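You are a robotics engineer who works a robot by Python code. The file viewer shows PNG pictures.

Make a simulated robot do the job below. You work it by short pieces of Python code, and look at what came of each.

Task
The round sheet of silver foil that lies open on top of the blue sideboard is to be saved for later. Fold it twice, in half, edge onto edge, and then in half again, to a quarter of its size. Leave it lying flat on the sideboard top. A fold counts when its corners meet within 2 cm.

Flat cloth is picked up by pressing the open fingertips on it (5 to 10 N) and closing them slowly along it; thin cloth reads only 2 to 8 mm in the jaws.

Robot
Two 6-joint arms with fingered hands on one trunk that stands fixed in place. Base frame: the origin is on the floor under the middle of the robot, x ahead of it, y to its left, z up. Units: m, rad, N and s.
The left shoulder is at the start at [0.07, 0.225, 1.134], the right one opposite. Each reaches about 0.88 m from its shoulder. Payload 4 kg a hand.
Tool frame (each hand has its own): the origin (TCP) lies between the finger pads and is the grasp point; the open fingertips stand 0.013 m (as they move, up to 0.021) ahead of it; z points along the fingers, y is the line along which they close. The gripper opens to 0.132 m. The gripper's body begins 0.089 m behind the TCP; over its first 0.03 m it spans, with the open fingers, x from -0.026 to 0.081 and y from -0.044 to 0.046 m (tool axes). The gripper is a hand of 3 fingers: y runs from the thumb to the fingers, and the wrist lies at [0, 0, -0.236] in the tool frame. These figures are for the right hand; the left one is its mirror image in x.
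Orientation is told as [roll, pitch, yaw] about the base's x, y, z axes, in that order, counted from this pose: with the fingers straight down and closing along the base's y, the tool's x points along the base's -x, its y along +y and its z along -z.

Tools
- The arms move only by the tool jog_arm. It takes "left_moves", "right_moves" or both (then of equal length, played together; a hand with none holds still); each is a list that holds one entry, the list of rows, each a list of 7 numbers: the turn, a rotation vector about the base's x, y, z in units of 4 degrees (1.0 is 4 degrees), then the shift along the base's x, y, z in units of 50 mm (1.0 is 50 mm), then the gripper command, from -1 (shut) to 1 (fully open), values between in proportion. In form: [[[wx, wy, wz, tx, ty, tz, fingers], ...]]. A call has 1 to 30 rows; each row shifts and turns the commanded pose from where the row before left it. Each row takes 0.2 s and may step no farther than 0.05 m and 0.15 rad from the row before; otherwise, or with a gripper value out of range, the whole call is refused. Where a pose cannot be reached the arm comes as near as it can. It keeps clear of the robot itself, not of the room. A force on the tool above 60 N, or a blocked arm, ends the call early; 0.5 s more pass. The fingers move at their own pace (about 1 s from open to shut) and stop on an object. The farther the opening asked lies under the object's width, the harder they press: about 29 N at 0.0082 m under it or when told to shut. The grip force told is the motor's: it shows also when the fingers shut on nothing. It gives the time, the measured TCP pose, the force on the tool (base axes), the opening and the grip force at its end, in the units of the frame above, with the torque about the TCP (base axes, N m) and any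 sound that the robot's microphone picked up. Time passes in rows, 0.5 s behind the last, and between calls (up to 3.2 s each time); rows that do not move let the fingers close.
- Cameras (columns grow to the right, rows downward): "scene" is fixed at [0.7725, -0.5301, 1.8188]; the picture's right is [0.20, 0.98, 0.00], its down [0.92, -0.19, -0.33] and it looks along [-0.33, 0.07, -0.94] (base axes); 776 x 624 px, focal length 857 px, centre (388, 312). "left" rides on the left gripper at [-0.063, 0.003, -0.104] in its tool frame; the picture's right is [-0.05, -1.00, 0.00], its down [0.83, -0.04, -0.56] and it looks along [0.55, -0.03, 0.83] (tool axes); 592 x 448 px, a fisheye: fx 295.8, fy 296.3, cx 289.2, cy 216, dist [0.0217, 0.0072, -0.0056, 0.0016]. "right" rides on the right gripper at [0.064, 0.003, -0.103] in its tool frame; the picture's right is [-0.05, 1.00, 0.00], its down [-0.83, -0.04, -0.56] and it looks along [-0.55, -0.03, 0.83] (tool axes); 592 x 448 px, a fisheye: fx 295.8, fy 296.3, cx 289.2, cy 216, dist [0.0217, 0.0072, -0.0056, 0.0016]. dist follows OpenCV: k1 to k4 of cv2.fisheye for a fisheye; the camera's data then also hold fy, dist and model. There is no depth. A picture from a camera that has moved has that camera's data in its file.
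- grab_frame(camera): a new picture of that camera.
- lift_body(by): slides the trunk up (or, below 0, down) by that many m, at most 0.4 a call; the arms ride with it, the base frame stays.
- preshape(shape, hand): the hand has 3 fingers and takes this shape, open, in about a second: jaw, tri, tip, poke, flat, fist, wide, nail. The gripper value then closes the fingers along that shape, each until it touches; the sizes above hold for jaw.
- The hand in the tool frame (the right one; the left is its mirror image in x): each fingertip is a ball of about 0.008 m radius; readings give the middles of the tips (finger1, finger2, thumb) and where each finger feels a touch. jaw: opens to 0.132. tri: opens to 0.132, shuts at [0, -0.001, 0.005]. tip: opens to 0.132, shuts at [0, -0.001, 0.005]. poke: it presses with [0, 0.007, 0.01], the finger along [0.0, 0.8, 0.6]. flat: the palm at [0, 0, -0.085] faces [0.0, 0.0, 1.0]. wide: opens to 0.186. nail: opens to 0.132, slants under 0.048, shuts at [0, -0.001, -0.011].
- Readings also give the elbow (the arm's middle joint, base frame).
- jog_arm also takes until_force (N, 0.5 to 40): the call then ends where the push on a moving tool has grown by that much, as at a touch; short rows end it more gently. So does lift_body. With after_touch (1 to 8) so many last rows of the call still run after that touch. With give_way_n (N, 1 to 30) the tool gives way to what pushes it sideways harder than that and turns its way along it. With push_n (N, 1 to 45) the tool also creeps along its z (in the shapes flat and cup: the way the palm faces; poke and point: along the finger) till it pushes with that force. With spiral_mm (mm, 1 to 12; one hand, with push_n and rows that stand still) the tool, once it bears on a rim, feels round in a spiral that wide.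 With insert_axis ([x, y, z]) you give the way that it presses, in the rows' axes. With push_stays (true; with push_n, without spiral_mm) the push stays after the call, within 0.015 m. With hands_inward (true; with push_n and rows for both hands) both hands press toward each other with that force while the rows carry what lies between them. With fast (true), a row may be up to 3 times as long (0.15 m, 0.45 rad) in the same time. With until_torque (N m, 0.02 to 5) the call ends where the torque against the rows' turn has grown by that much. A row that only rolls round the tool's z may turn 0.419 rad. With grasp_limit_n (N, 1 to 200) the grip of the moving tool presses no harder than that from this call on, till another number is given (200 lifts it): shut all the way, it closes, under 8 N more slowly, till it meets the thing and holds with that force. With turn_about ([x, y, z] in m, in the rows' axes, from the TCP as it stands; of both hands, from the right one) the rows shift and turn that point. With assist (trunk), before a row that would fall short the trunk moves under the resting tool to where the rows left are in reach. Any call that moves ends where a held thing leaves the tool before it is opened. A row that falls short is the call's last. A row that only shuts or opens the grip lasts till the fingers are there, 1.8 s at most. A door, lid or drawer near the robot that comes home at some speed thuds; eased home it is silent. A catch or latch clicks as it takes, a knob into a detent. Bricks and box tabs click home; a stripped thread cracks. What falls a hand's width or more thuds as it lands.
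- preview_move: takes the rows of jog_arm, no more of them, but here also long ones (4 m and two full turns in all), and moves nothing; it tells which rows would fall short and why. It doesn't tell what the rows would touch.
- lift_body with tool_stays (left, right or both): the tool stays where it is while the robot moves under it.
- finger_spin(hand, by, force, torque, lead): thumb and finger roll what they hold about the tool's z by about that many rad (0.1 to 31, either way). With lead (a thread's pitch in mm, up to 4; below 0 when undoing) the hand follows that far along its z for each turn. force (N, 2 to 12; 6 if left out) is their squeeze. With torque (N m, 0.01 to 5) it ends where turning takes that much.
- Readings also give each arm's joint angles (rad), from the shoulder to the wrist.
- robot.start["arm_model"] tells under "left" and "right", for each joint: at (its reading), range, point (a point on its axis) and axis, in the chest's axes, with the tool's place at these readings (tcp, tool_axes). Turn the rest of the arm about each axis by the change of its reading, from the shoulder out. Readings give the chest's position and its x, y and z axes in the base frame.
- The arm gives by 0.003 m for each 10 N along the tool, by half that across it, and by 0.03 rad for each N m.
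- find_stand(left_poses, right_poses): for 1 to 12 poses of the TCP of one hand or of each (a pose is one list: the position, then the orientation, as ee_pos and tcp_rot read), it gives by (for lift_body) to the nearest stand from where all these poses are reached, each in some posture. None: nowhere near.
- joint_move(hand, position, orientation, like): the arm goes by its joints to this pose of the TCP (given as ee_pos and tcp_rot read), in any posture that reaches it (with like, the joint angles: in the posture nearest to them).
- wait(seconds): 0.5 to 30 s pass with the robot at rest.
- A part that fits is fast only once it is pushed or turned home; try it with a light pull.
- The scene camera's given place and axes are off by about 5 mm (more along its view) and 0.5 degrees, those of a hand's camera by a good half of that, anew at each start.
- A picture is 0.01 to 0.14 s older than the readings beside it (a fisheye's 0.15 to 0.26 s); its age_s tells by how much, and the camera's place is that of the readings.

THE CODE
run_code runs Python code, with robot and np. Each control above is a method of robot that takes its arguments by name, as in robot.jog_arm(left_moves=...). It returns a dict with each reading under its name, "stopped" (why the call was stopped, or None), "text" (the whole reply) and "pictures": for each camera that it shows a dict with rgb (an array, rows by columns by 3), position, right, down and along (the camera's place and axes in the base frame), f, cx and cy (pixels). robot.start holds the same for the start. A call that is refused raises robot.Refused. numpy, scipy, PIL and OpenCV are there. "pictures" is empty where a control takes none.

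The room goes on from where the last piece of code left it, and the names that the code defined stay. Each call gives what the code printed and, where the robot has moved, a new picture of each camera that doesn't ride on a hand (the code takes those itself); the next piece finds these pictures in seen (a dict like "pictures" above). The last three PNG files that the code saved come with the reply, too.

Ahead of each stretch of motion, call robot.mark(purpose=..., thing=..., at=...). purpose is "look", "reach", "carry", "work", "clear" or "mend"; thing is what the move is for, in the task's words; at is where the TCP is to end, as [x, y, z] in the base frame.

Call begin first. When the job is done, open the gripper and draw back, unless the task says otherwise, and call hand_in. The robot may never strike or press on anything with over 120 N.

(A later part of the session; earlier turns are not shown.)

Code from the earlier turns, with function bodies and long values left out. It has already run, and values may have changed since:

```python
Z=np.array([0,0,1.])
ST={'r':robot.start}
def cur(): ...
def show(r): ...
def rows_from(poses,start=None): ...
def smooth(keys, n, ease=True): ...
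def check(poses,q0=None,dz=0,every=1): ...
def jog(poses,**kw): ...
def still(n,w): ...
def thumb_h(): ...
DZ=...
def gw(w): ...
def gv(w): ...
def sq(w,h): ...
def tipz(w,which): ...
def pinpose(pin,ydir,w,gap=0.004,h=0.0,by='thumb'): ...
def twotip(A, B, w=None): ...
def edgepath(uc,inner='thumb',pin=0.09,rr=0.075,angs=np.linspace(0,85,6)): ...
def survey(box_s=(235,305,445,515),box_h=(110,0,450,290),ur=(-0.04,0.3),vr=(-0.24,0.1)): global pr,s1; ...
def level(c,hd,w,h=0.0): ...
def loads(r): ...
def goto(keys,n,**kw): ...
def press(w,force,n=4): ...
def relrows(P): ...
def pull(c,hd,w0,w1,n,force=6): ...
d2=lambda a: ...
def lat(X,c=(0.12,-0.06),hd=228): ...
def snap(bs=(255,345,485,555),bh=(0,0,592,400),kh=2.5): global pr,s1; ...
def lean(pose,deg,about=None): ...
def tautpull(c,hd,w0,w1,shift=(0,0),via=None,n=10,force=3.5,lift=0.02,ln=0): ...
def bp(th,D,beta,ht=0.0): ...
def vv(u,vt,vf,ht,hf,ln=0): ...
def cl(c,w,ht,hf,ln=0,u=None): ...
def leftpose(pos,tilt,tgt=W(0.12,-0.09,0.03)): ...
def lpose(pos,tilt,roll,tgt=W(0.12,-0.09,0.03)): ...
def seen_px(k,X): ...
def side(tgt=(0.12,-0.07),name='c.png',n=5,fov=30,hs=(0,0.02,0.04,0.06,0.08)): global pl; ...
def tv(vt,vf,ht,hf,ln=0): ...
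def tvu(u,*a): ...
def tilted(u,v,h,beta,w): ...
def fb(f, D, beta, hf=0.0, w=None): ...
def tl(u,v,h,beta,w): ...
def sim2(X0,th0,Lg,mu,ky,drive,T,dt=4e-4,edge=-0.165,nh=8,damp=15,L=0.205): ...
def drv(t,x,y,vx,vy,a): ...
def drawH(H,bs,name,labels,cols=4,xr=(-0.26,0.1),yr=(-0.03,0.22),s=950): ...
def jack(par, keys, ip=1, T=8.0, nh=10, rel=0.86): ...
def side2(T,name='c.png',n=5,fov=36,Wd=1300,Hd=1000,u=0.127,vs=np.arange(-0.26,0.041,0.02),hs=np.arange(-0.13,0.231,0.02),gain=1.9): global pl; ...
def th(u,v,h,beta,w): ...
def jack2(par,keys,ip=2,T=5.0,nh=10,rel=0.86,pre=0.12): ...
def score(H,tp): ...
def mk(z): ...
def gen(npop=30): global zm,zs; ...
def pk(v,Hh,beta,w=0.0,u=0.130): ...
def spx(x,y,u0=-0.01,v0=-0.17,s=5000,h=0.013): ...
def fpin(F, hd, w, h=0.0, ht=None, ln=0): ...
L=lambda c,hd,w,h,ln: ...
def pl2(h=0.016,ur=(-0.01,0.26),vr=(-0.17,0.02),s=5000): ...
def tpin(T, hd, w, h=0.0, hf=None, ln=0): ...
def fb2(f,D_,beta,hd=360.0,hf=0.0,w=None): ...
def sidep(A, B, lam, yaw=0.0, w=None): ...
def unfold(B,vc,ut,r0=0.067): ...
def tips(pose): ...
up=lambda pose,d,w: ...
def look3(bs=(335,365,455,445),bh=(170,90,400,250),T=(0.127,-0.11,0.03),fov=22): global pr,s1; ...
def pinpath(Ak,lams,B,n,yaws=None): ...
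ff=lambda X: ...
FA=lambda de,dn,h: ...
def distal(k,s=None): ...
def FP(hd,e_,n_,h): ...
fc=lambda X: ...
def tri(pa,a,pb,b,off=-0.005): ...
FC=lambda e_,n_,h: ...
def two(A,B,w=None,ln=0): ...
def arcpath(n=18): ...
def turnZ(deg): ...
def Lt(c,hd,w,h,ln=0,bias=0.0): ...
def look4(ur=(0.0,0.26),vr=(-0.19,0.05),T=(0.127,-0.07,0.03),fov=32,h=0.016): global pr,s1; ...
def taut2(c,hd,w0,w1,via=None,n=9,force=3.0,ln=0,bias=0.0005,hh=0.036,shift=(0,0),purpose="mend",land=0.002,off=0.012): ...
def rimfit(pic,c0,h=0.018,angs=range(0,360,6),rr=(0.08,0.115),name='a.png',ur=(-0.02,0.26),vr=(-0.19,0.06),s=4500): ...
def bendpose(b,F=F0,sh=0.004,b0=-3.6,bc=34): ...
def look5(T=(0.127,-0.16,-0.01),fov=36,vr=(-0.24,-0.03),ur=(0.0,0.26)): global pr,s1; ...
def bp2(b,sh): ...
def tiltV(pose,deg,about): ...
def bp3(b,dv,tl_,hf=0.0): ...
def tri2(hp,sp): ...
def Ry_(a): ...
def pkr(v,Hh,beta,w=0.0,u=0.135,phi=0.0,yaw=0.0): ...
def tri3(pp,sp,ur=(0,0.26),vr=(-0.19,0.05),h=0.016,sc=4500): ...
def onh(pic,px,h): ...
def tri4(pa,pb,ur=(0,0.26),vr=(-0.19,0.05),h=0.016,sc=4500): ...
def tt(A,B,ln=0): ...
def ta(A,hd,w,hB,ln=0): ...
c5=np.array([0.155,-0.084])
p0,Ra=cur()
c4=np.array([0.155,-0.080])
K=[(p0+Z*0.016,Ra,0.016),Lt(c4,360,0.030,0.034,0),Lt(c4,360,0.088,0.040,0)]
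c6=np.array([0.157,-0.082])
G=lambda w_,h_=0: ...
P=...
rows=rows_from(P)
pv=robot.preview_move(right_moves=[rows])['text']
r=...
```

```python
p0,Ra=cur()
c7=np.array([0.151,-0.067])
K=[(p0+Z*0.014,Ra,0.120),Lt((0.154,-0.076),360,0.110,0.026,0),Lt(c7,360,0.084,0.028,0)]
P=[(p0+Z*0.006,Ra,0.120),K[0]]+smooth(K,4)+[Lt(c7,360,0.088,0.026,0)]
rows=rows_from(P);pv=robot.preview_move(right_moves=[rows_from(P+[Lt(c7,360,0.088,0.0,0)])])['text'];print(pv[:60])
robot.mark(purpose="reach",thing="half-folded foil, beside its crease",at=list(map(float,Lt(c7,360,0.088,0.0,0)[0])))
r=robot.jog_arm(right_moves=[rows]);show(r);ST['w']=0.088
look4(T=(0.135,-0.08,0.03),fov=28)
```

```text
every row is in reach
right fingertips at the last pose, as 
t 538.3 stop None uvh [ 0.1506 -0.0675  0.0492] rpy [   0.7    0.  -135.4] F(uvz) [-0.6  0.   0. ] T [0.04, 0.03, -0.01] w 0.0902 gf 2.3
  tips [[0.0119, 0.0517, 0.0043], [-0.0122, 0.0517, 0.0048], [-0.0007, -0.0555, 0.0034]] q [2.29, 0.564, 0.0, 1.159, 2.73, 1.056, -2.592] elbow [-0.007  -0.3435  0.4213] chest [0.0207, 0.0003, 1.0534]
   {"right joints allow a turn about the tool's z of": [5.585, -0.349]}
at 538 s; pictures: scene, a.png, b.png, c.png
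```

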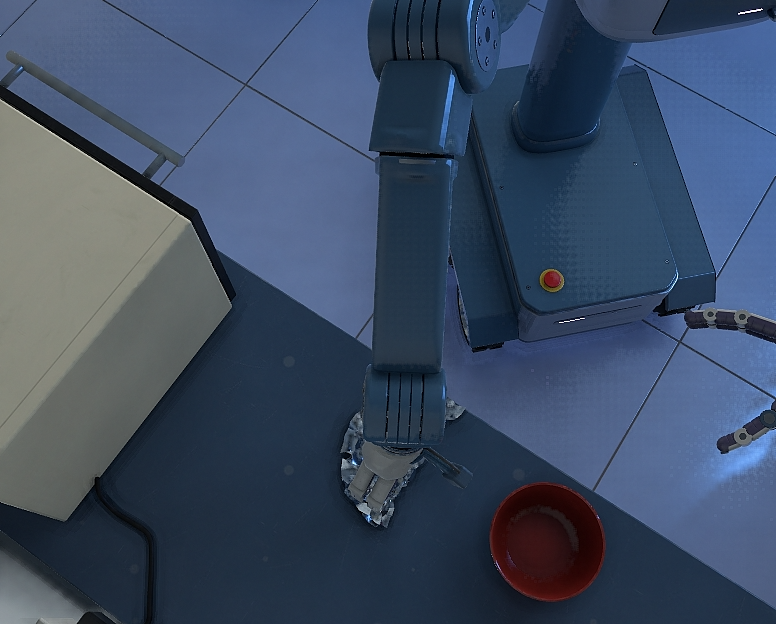

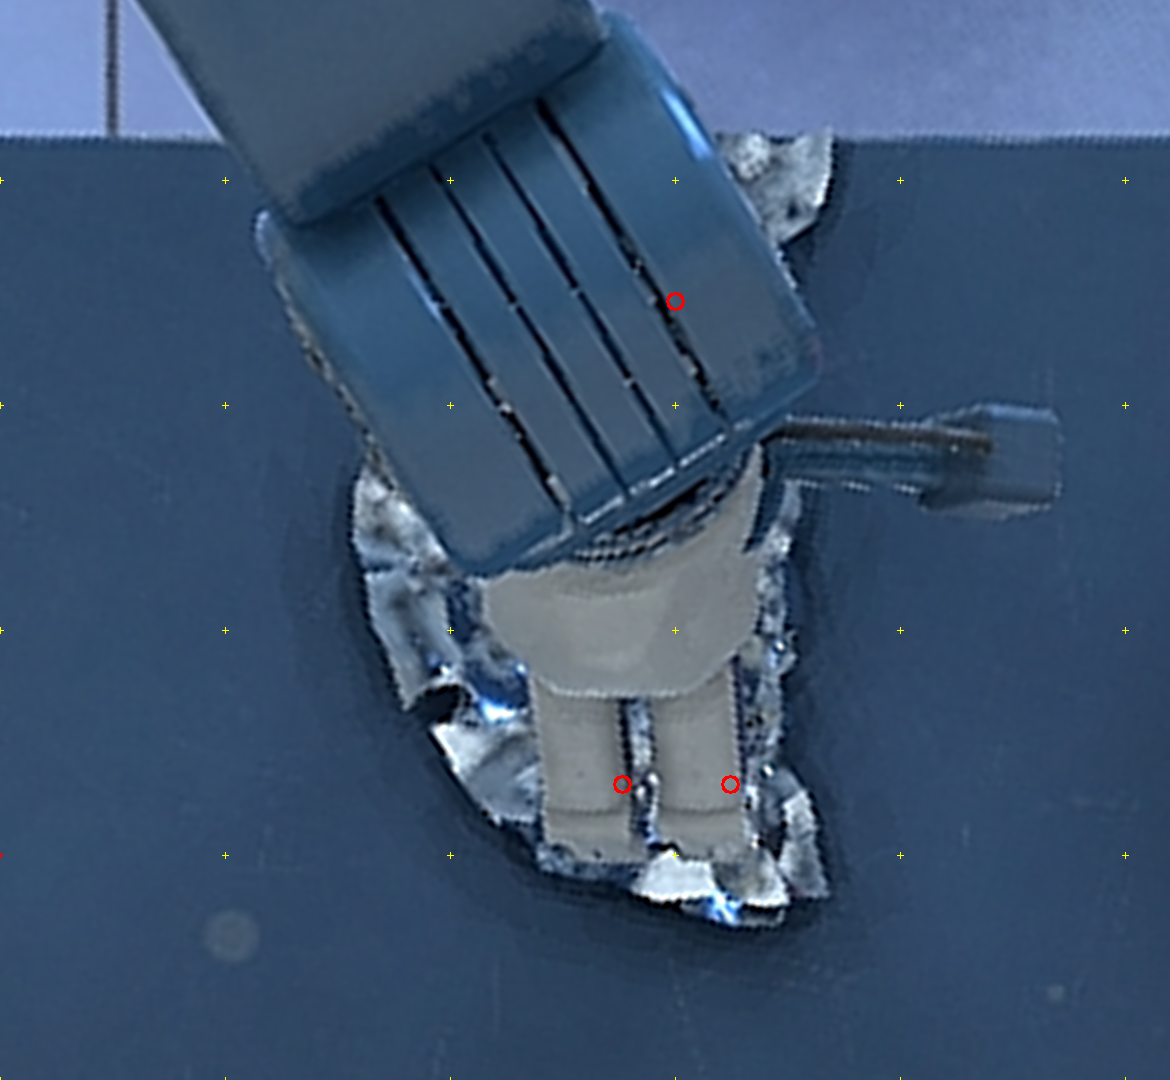

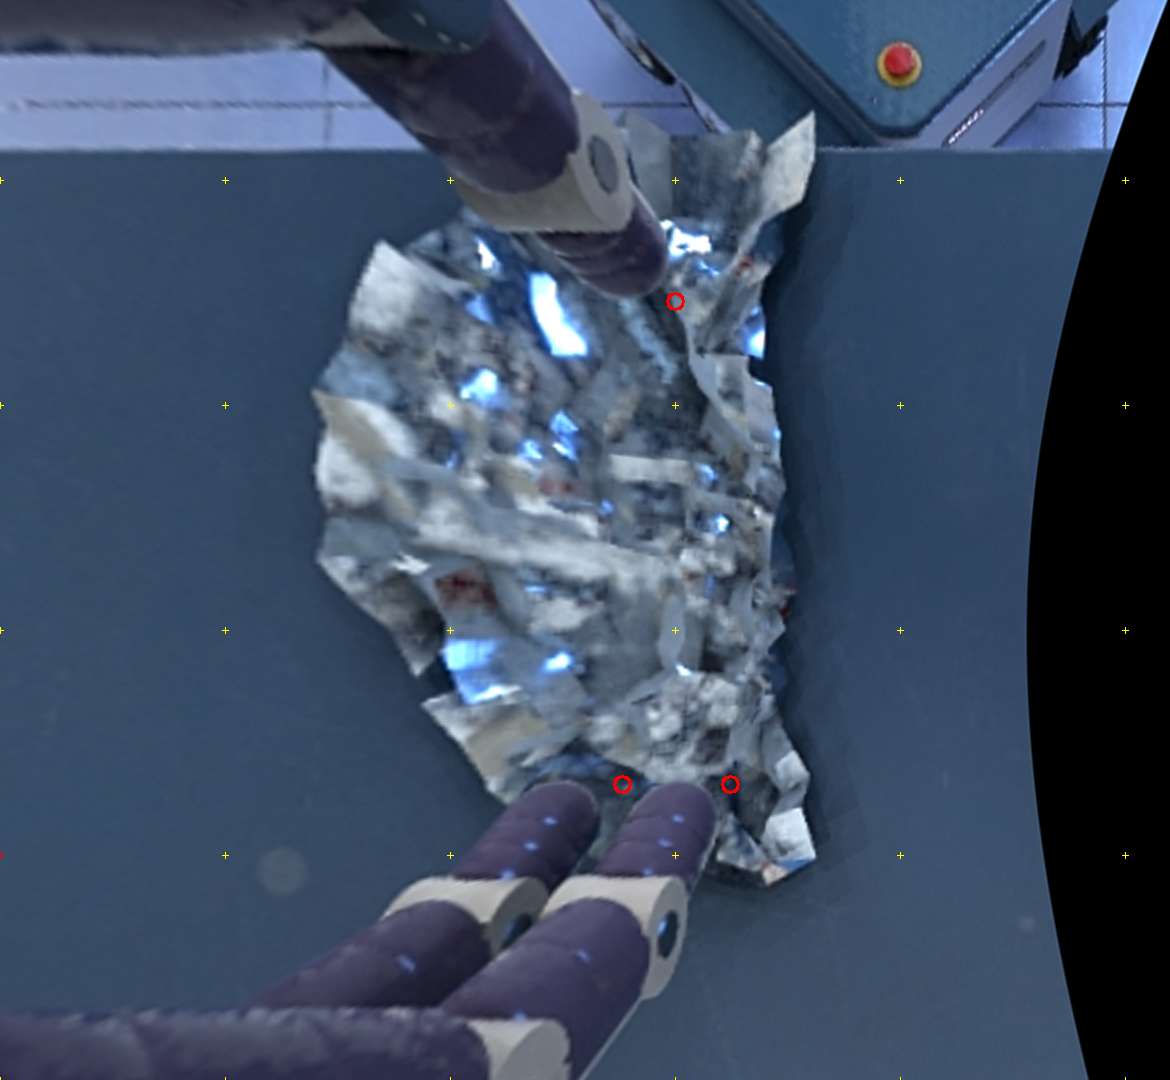

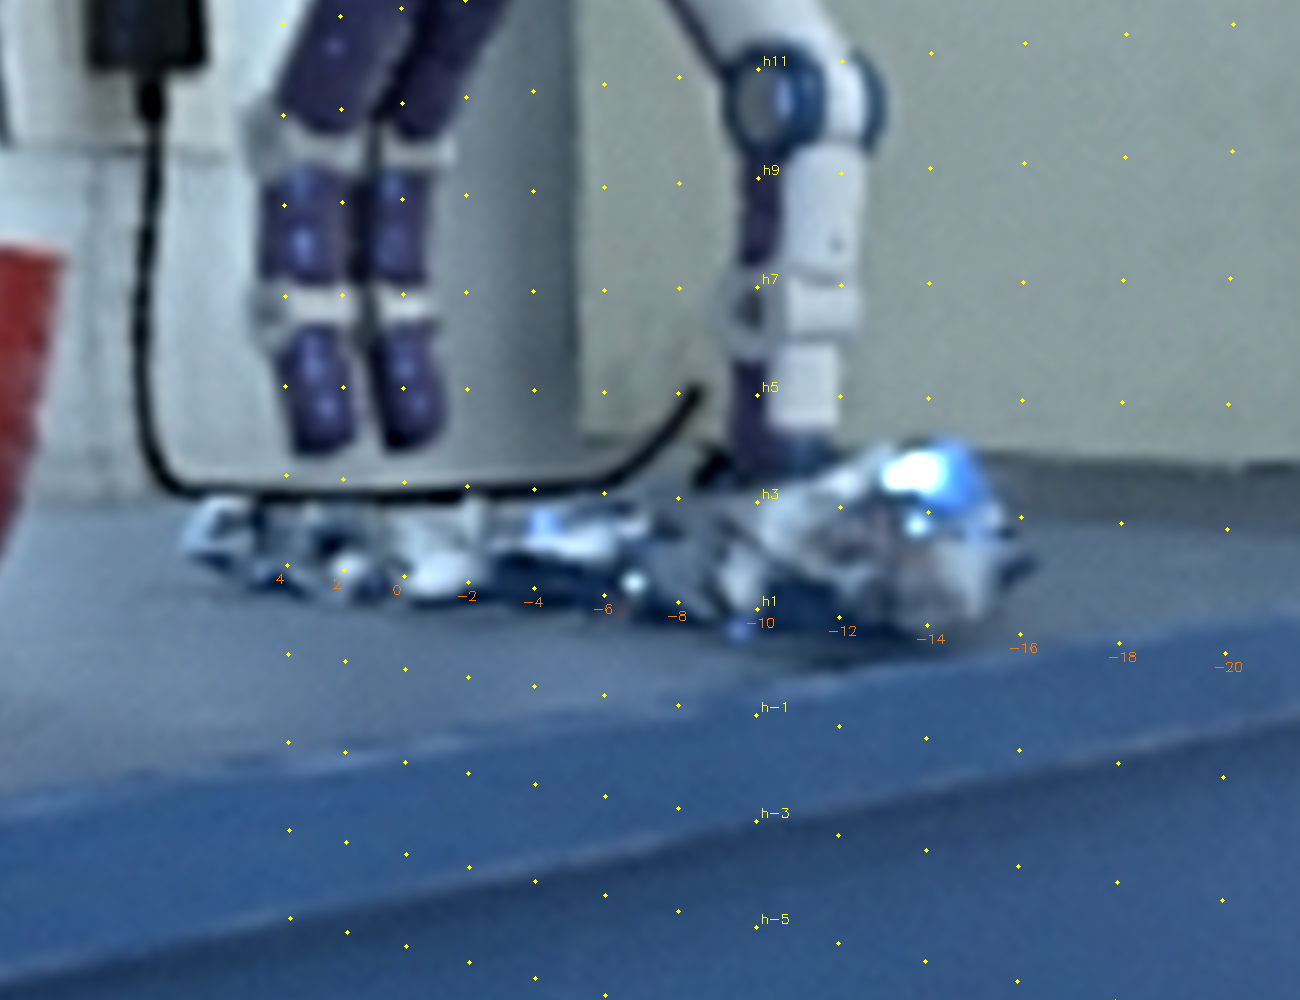

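```python
f0=np.array([0.1505,-0.016]);Dp=0.106
A=[fb2(f0,Dp,-1.5*(1-i/5),360,hf,0.088) for i,hf in zip((5,4,3,2,1,0),(0.020,0.014,0.009,0.005,0.002,0.0))]
print(tips(A[-1]))
r=jog(A);print(thumb_h(),np.round(loads(r),2))
r=robot.jog_arm(right_moves=[still(4,0.088)],push_n=2.3);show(r);print(thumb_h(),np.round(loads(r),2))
look4(T=(0.135,-0.08,0.03),fov=28)
```

```text
[array([ 0.1625, -0.016 ,  0.0195]), array([ 0.1385, -0.016 ,  0.0195]), array([ 0.1505, -0.122 ,  0.0223])]
t 540.0 stop None uvh [ 0.1511 -0.0695  0.0262] rpy [  -0.6    0.2 -135.2] F(uvz) [-0.6 -0.6 -0.5] T [-0.01, -0.03, 0.01] w 0.0882 gf 0.0
  tips [[0.0119, 0.0517, 0.0043], [-0.0122, 0.0517, 0.0048], [-0.0005, -0.0532, 0.0036]] q [2.227, 0.562, 0.0, 1.133, 2.772, 1.038, -2.625] elbow [ 0.0004 -0.336   0.4048] chest [0.0206, 0.0001, 1.0534]
   {"right joints allow a turn about the tool's z of": [5.585, -0.349]}
[array([ 0.1632, -0.0179,  0.0214]), array([ 0.1391, -0.0178,  0.0208]), array([ 0.1504, -0.1227,  0.0231])] [-0.5   0.02 -0.52 -0.03]
t 541.0 stop None uvh [ 0.1495 -0.0685  0.0248] rpy [  -0.3    0.2 -135.2] F(uvz) [-0.3  0.1  2.1] T [-0.12, -0.08, -0.01] w 0.0883 gf 0.1
  tips [[0.0119, 0.0517, 0.0043], [-0.0122, 0.0517, 0.0048], [-0.0005, -0.0532, 0.0036]] q [2.229, 0.564, 0.0, 1.138, 2.766, 1.031, -2.621] elbow [ 0.0004 -0.336   0.4048] chest [0.0204, 0.0004, 1.0534]
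   {'left_mean force': [-0.04, 0.34, -0.24], 'right_mean force': [0.07, 0.11, 1.37], "right joints allow a turn about the tool's z of": [5.585, -0.349]}
[array([ 0.1616, -0.0169,  0.0203]), array([ 0.1375, -0.0168,  0.0197]), array([ 0.1488, -0.1217,  0.0215])] [ 2.1   2.38 -0.28 -0.14]
at 541 s; pictures: scene, a.png, b.png, c.png
```

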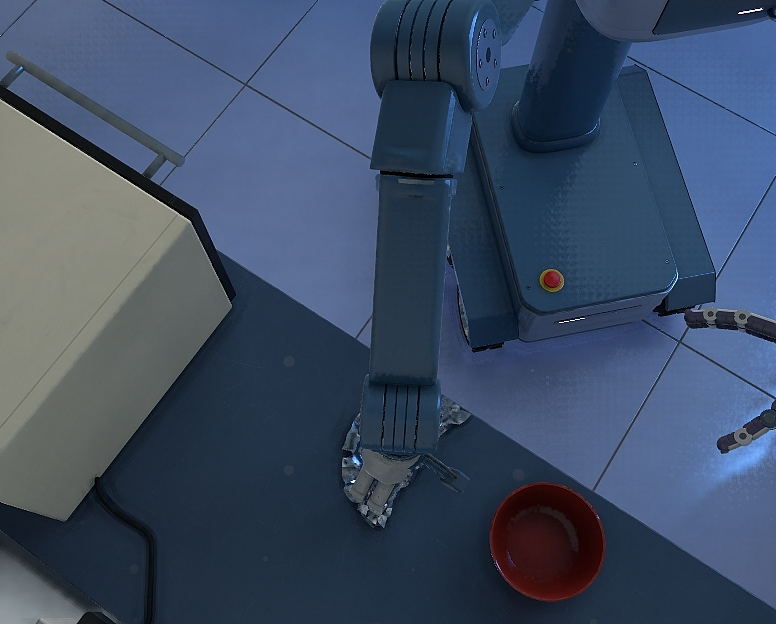

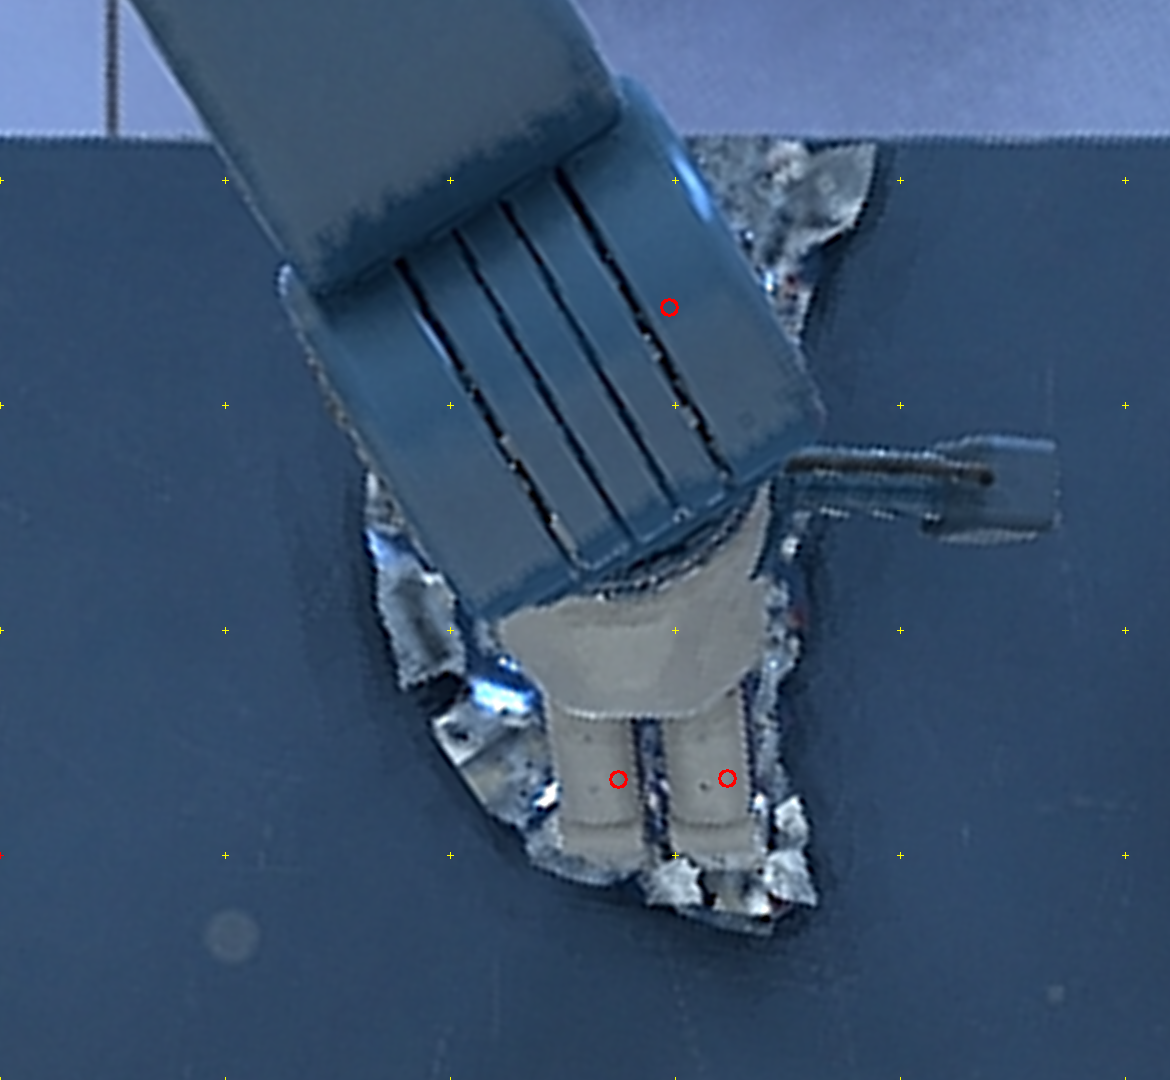

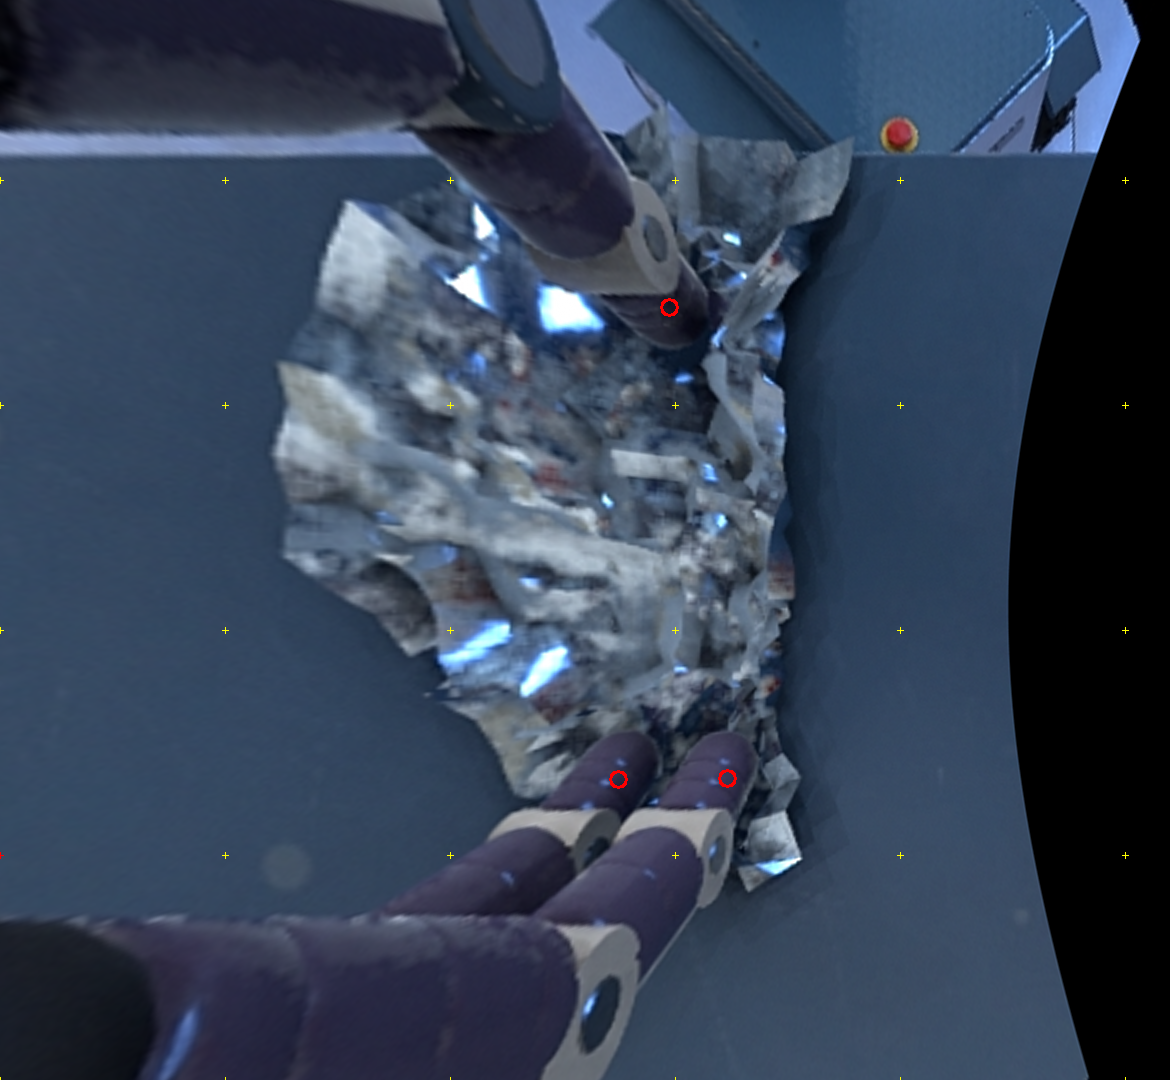

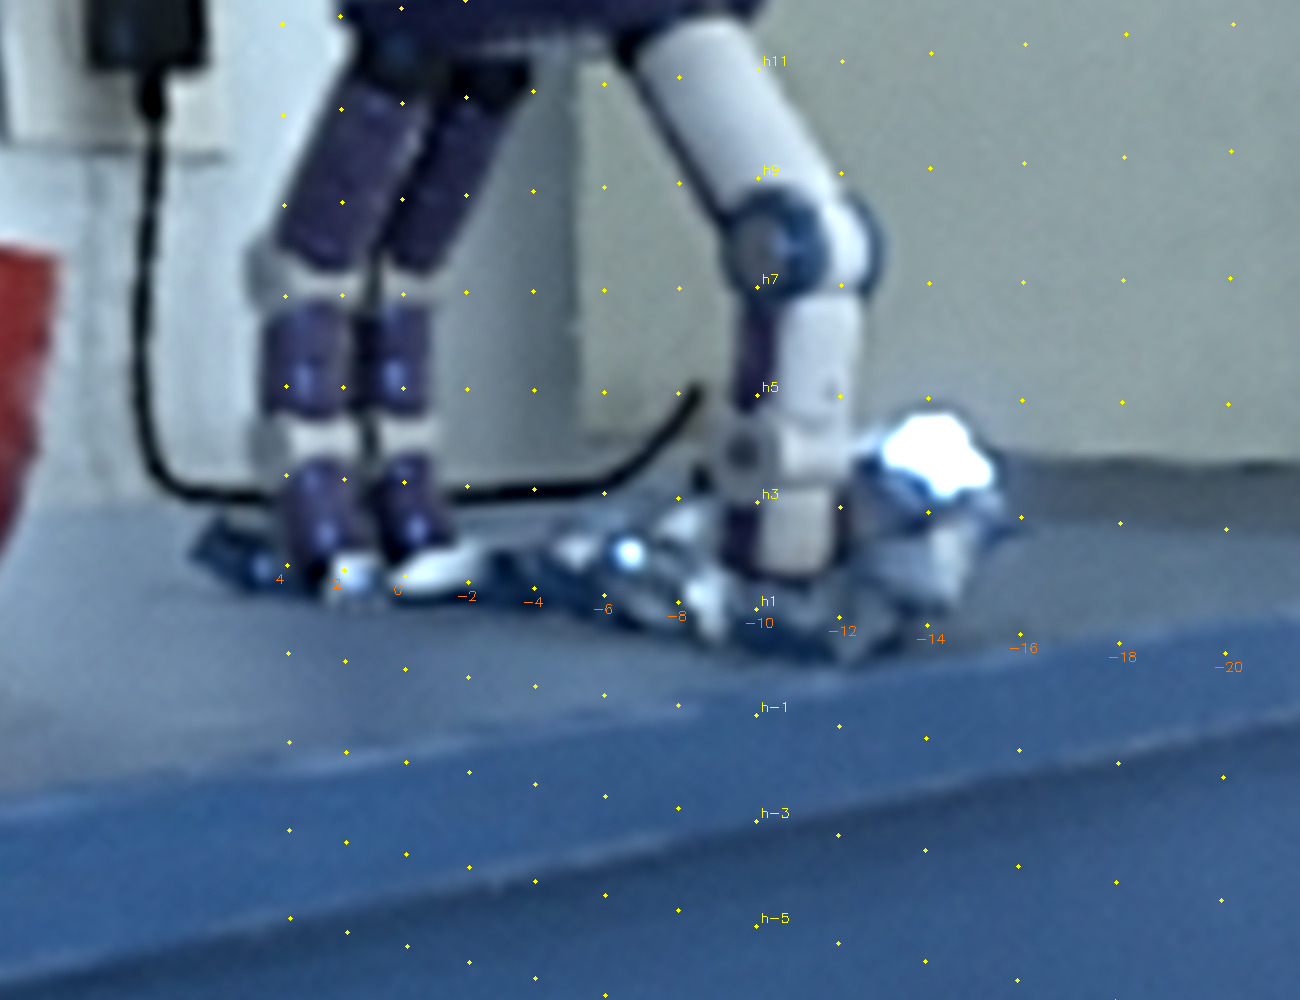

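```python
f0=np.array([0.1496,-0.0168]);f1=f0+np.array([0.003,-0.088])
n=16;ts=np.linspace(0,1,n+1);ts=0.5*ts+0.5*(1-np.cos(np.pi*ts))/2
P=[fb2(f0+(f1-f0)*t,Dp,-1.5,360+3*t,0.0,0.088) for t in ts]
rows=relrows(P);pv=robot.preview_move(right_moves=[rows])['text'];print(pv[:60])
robot.mark(purpose="carry",thing="half-folded foil, its middle to the front edge",at=list(map(float,P[-1][0])))
r=robot.jog_arm(right_moves=[rows+still(2,0.088)],push_n=2.3);show(r);print(thumb_h(),np.round(loads(r),2))
look4(ur=(0.02,0.28),vr=(-0.27,-0.03),T=(0.135,-0.165,0.01),fov=32)
```

```text
every row is in reach
right fingertips at the last pose, as 
t 544.8 stop None uvh [ 0.1511 -0.1555  0.024 ] rpy [   0.1    0.1 -132.3] F(uvz) [ 0.6 -0.   0.7] T [-0.06, -0.09, 0.02] w 0.088 gf 0.2
  tips [[0.0119, 0.0517, 0.0043], [-0.0122, 0.0517, 0.0048], [-0.0005, -0.0532, 0.0036]] q [2.473, 0.599, 0.0, 1.604, 2.525, 0.857, -2.381] elbow [-0.0401 -0.3592  0.4536] chest [0.0204, 0.0005, 1.0534]
   {'left_mean force': [-0.25, 0.12, -0.06], 'right_mean force': [0.3, 0.37, 1.89], "right joints allow a turn about the tool's z of": [5.411, -0.524]}
[array([ 0.1657, -0.1045,  0.0198]), array([ 0.1417, -0.1032,  0.0192]), array([ 0.1477, -0.2086,  0.0203])] [ 0.7   1.36 -0.66 -0.11]
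at 545 s; pictures: scene, a.png, b.png, c.png
```

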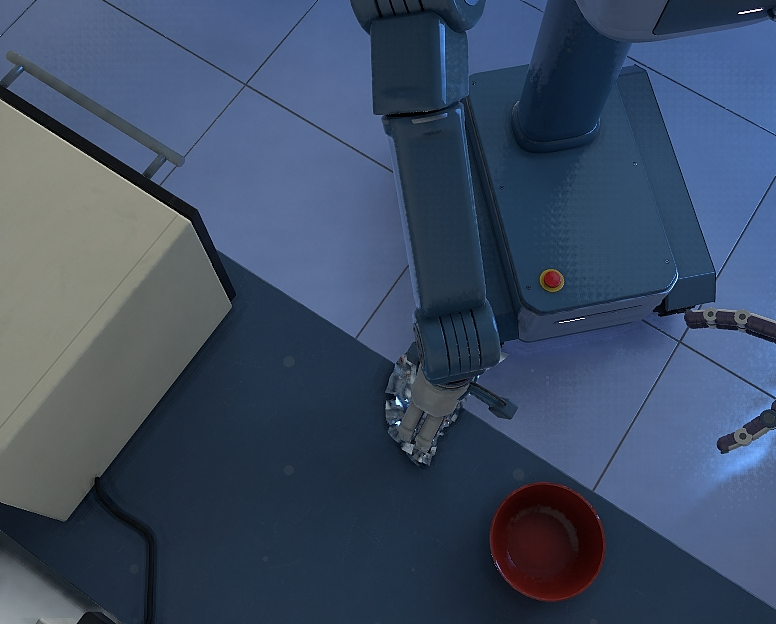

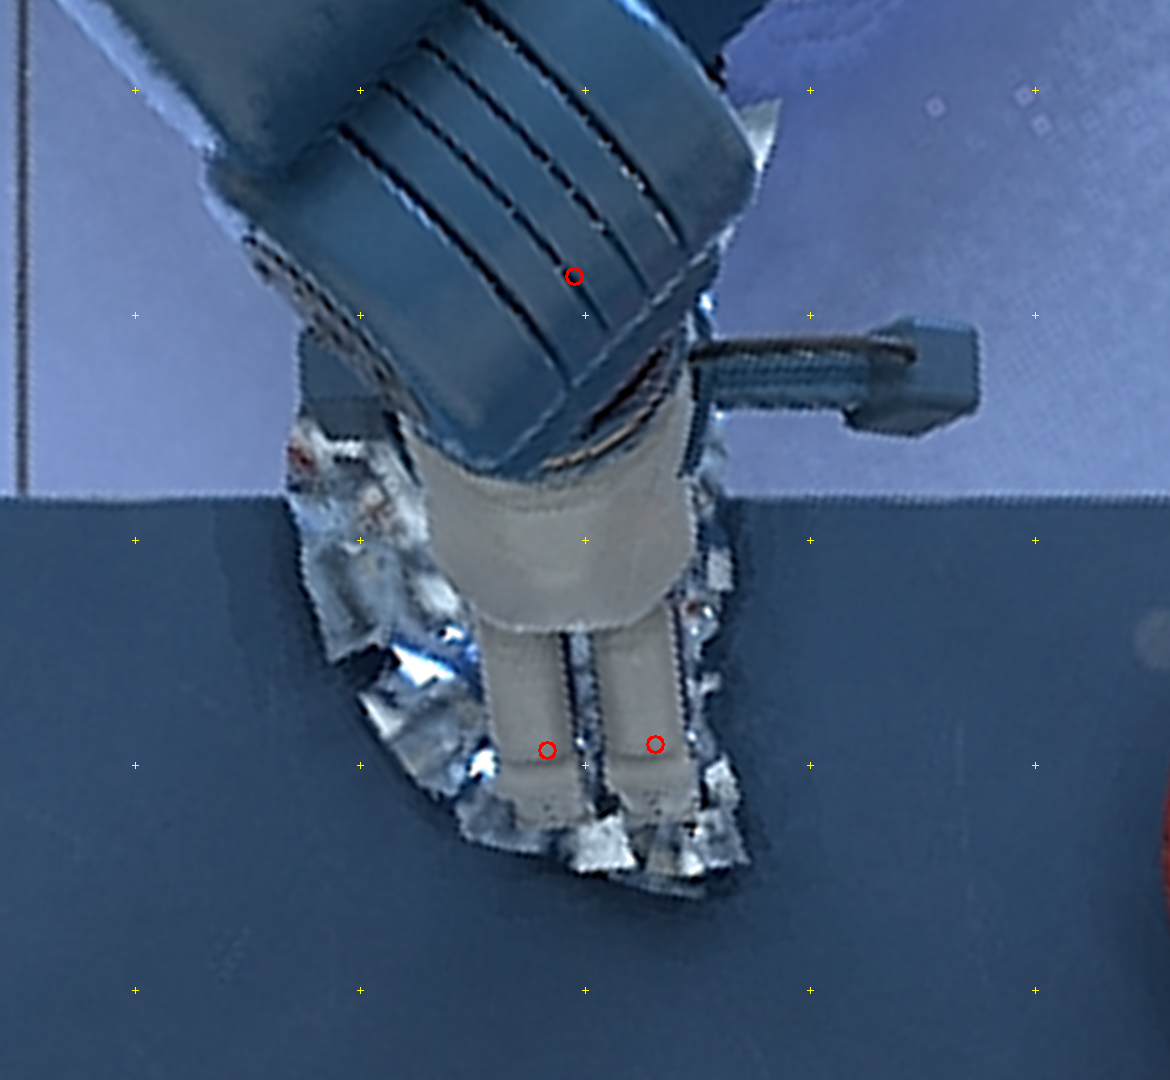

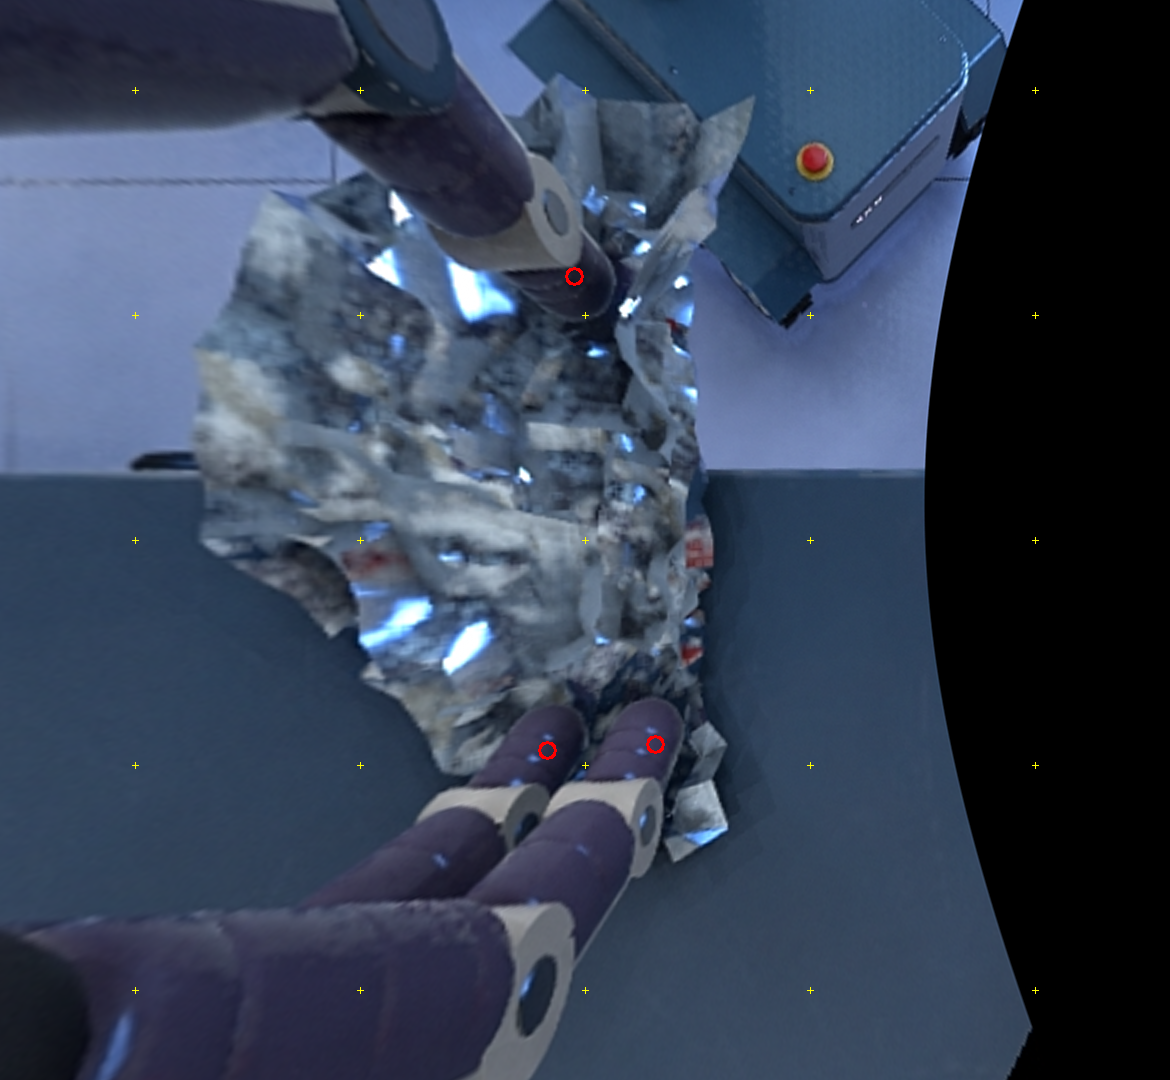

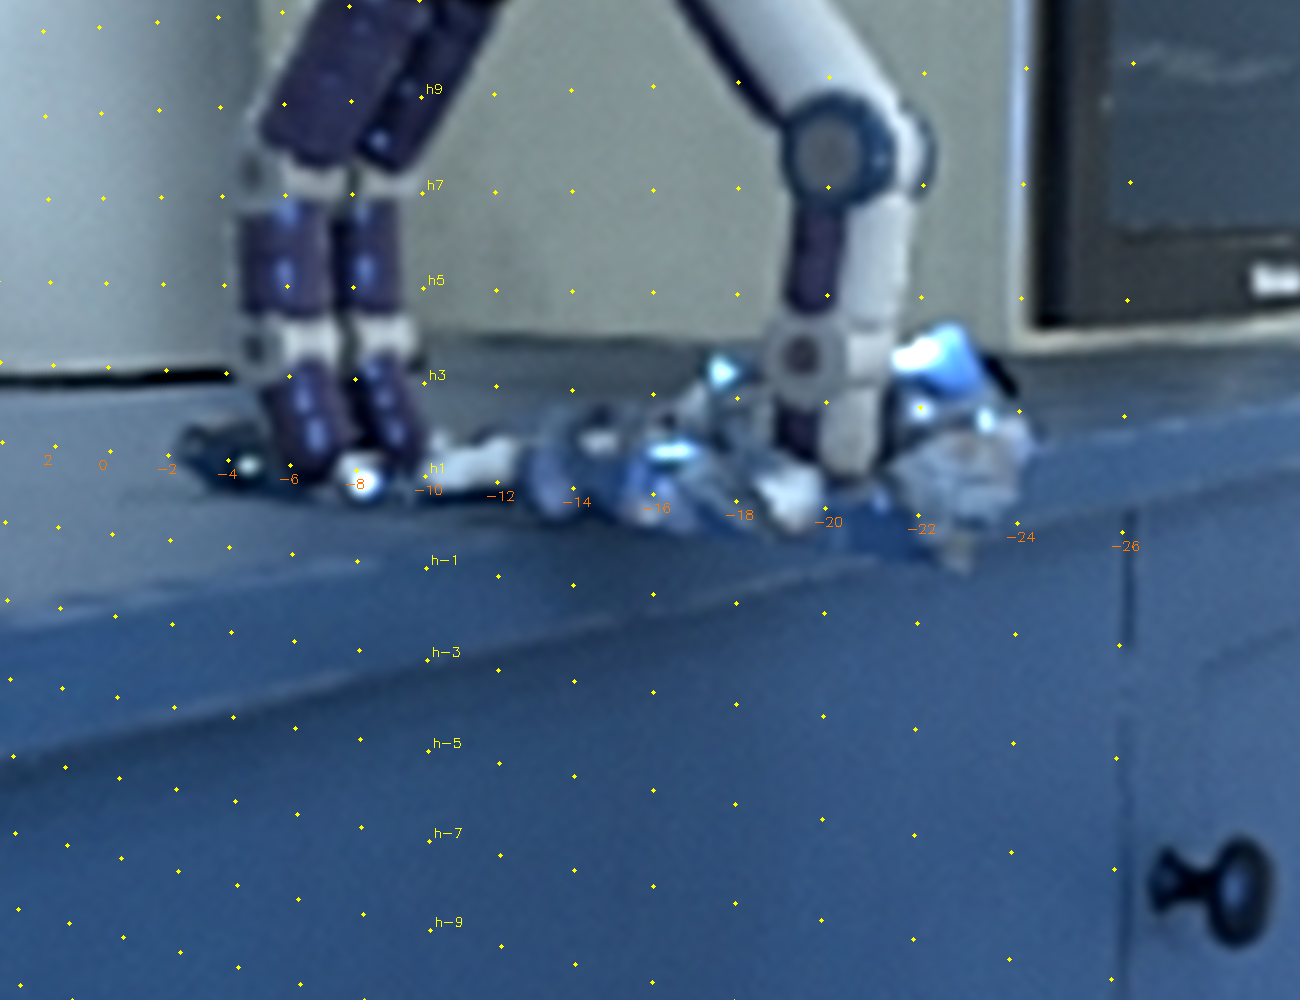

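```python
fp=np.array([0.1537,-0.1039])
def bendp(b,dv=0.0): return fb2(fp+np.array([0,-0.009*np.radians(b)+dv]),0.105,b,363,-0.0015*max(b,0)/43,0.088)
bs=np.linspace(-0.4,25,10)
P=[bendp(b) for b in bs]
check([bendp(b) for b in (0,25,48)],dz=DZ);print(tips(bendp(48)))
rows=relrows(P);pv=robot.preview_move(right_moves=[rows])['text'];print(pv[:60])
robot.mark(purpose="work",thing="foil, crease the second fold over the edge",at=list(map(float,bendp(48)[0])))
r=robot.jog_arm(right_moves=[still(2,0.088)+rows],push_n=2.5,insert_axis=[0,0,-1]);show(r);print(thumb_h())
look4(ur=(0.02,0.28),vr=(-0.27,-0.03),T=(0.135,-0.165,-0.01),fov=32)
```

```text
0 [ 0.1509 -0.1564  0.0238] [ 2.48  0.6   1.62  2.5   0.84 -2.36] err 0.0 0.0 elb [-0.03 -0.34  0.45] wr [ 0.15 -0.16  0.26] oven 0.242
1 [ 0.1511 -0.1572  0.0003] [ 2.54  0.61  2.01  1.43  0.59 -1.31] err 0.0 0.0 elb [-0.03 -0.35  0.46] wr [ 0.15 -0.26  0.21] oven 0.255
2 [ 0.1517 -0.1498 -0.0184] [ 2.33  0.47  2.16  0.63  0.92 -0.41] err 0.0 0.0 elb [ 0.03 -0.34  0.44] wr [ 0.14 -0.33  0.14] oven 0.28
[array([ 0.1657, -0.1117,  0.0182]), array([ 0.1417, -0.1105,  0.0182]), array([ 0.15  , -0.1819, -0.0606])]
every row is in reach
right fingertips at the last pose, as 
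t 547.5 stop None uvh [ 0.151  -0.1571  0.0021] rpy [  24.8   -0.3 -132.4] F(uvz) [-0.9  0.2  0.5] T [-0.02, 0.02, 0.04] w 0.0874 gf 0.1
  tips [[0.0119, 0.0517, 0.0043], [-0.0122, 0.0517, 0.0048], [-0.0005, -0.0532, 0.0036]] q [2.539, 0.606, 0.0, 1.995, 1.482, 0.59, -1.361] elbow [-0.0495 -0.3704  0.4659] chest [0.0208, 0.0004, 1.0533]
   {"right joints allow a turn about the tool's z of": [4.363, -1.571]}
[array([ 0.1655, -0.1091,  0.0198]), array([ 0.1414, -0.1076,  0.0195]), array([ 0.1479, -0.2038, -0.0235])]
at 548 s; pictures: scene, a.png, b.png, c.png
```

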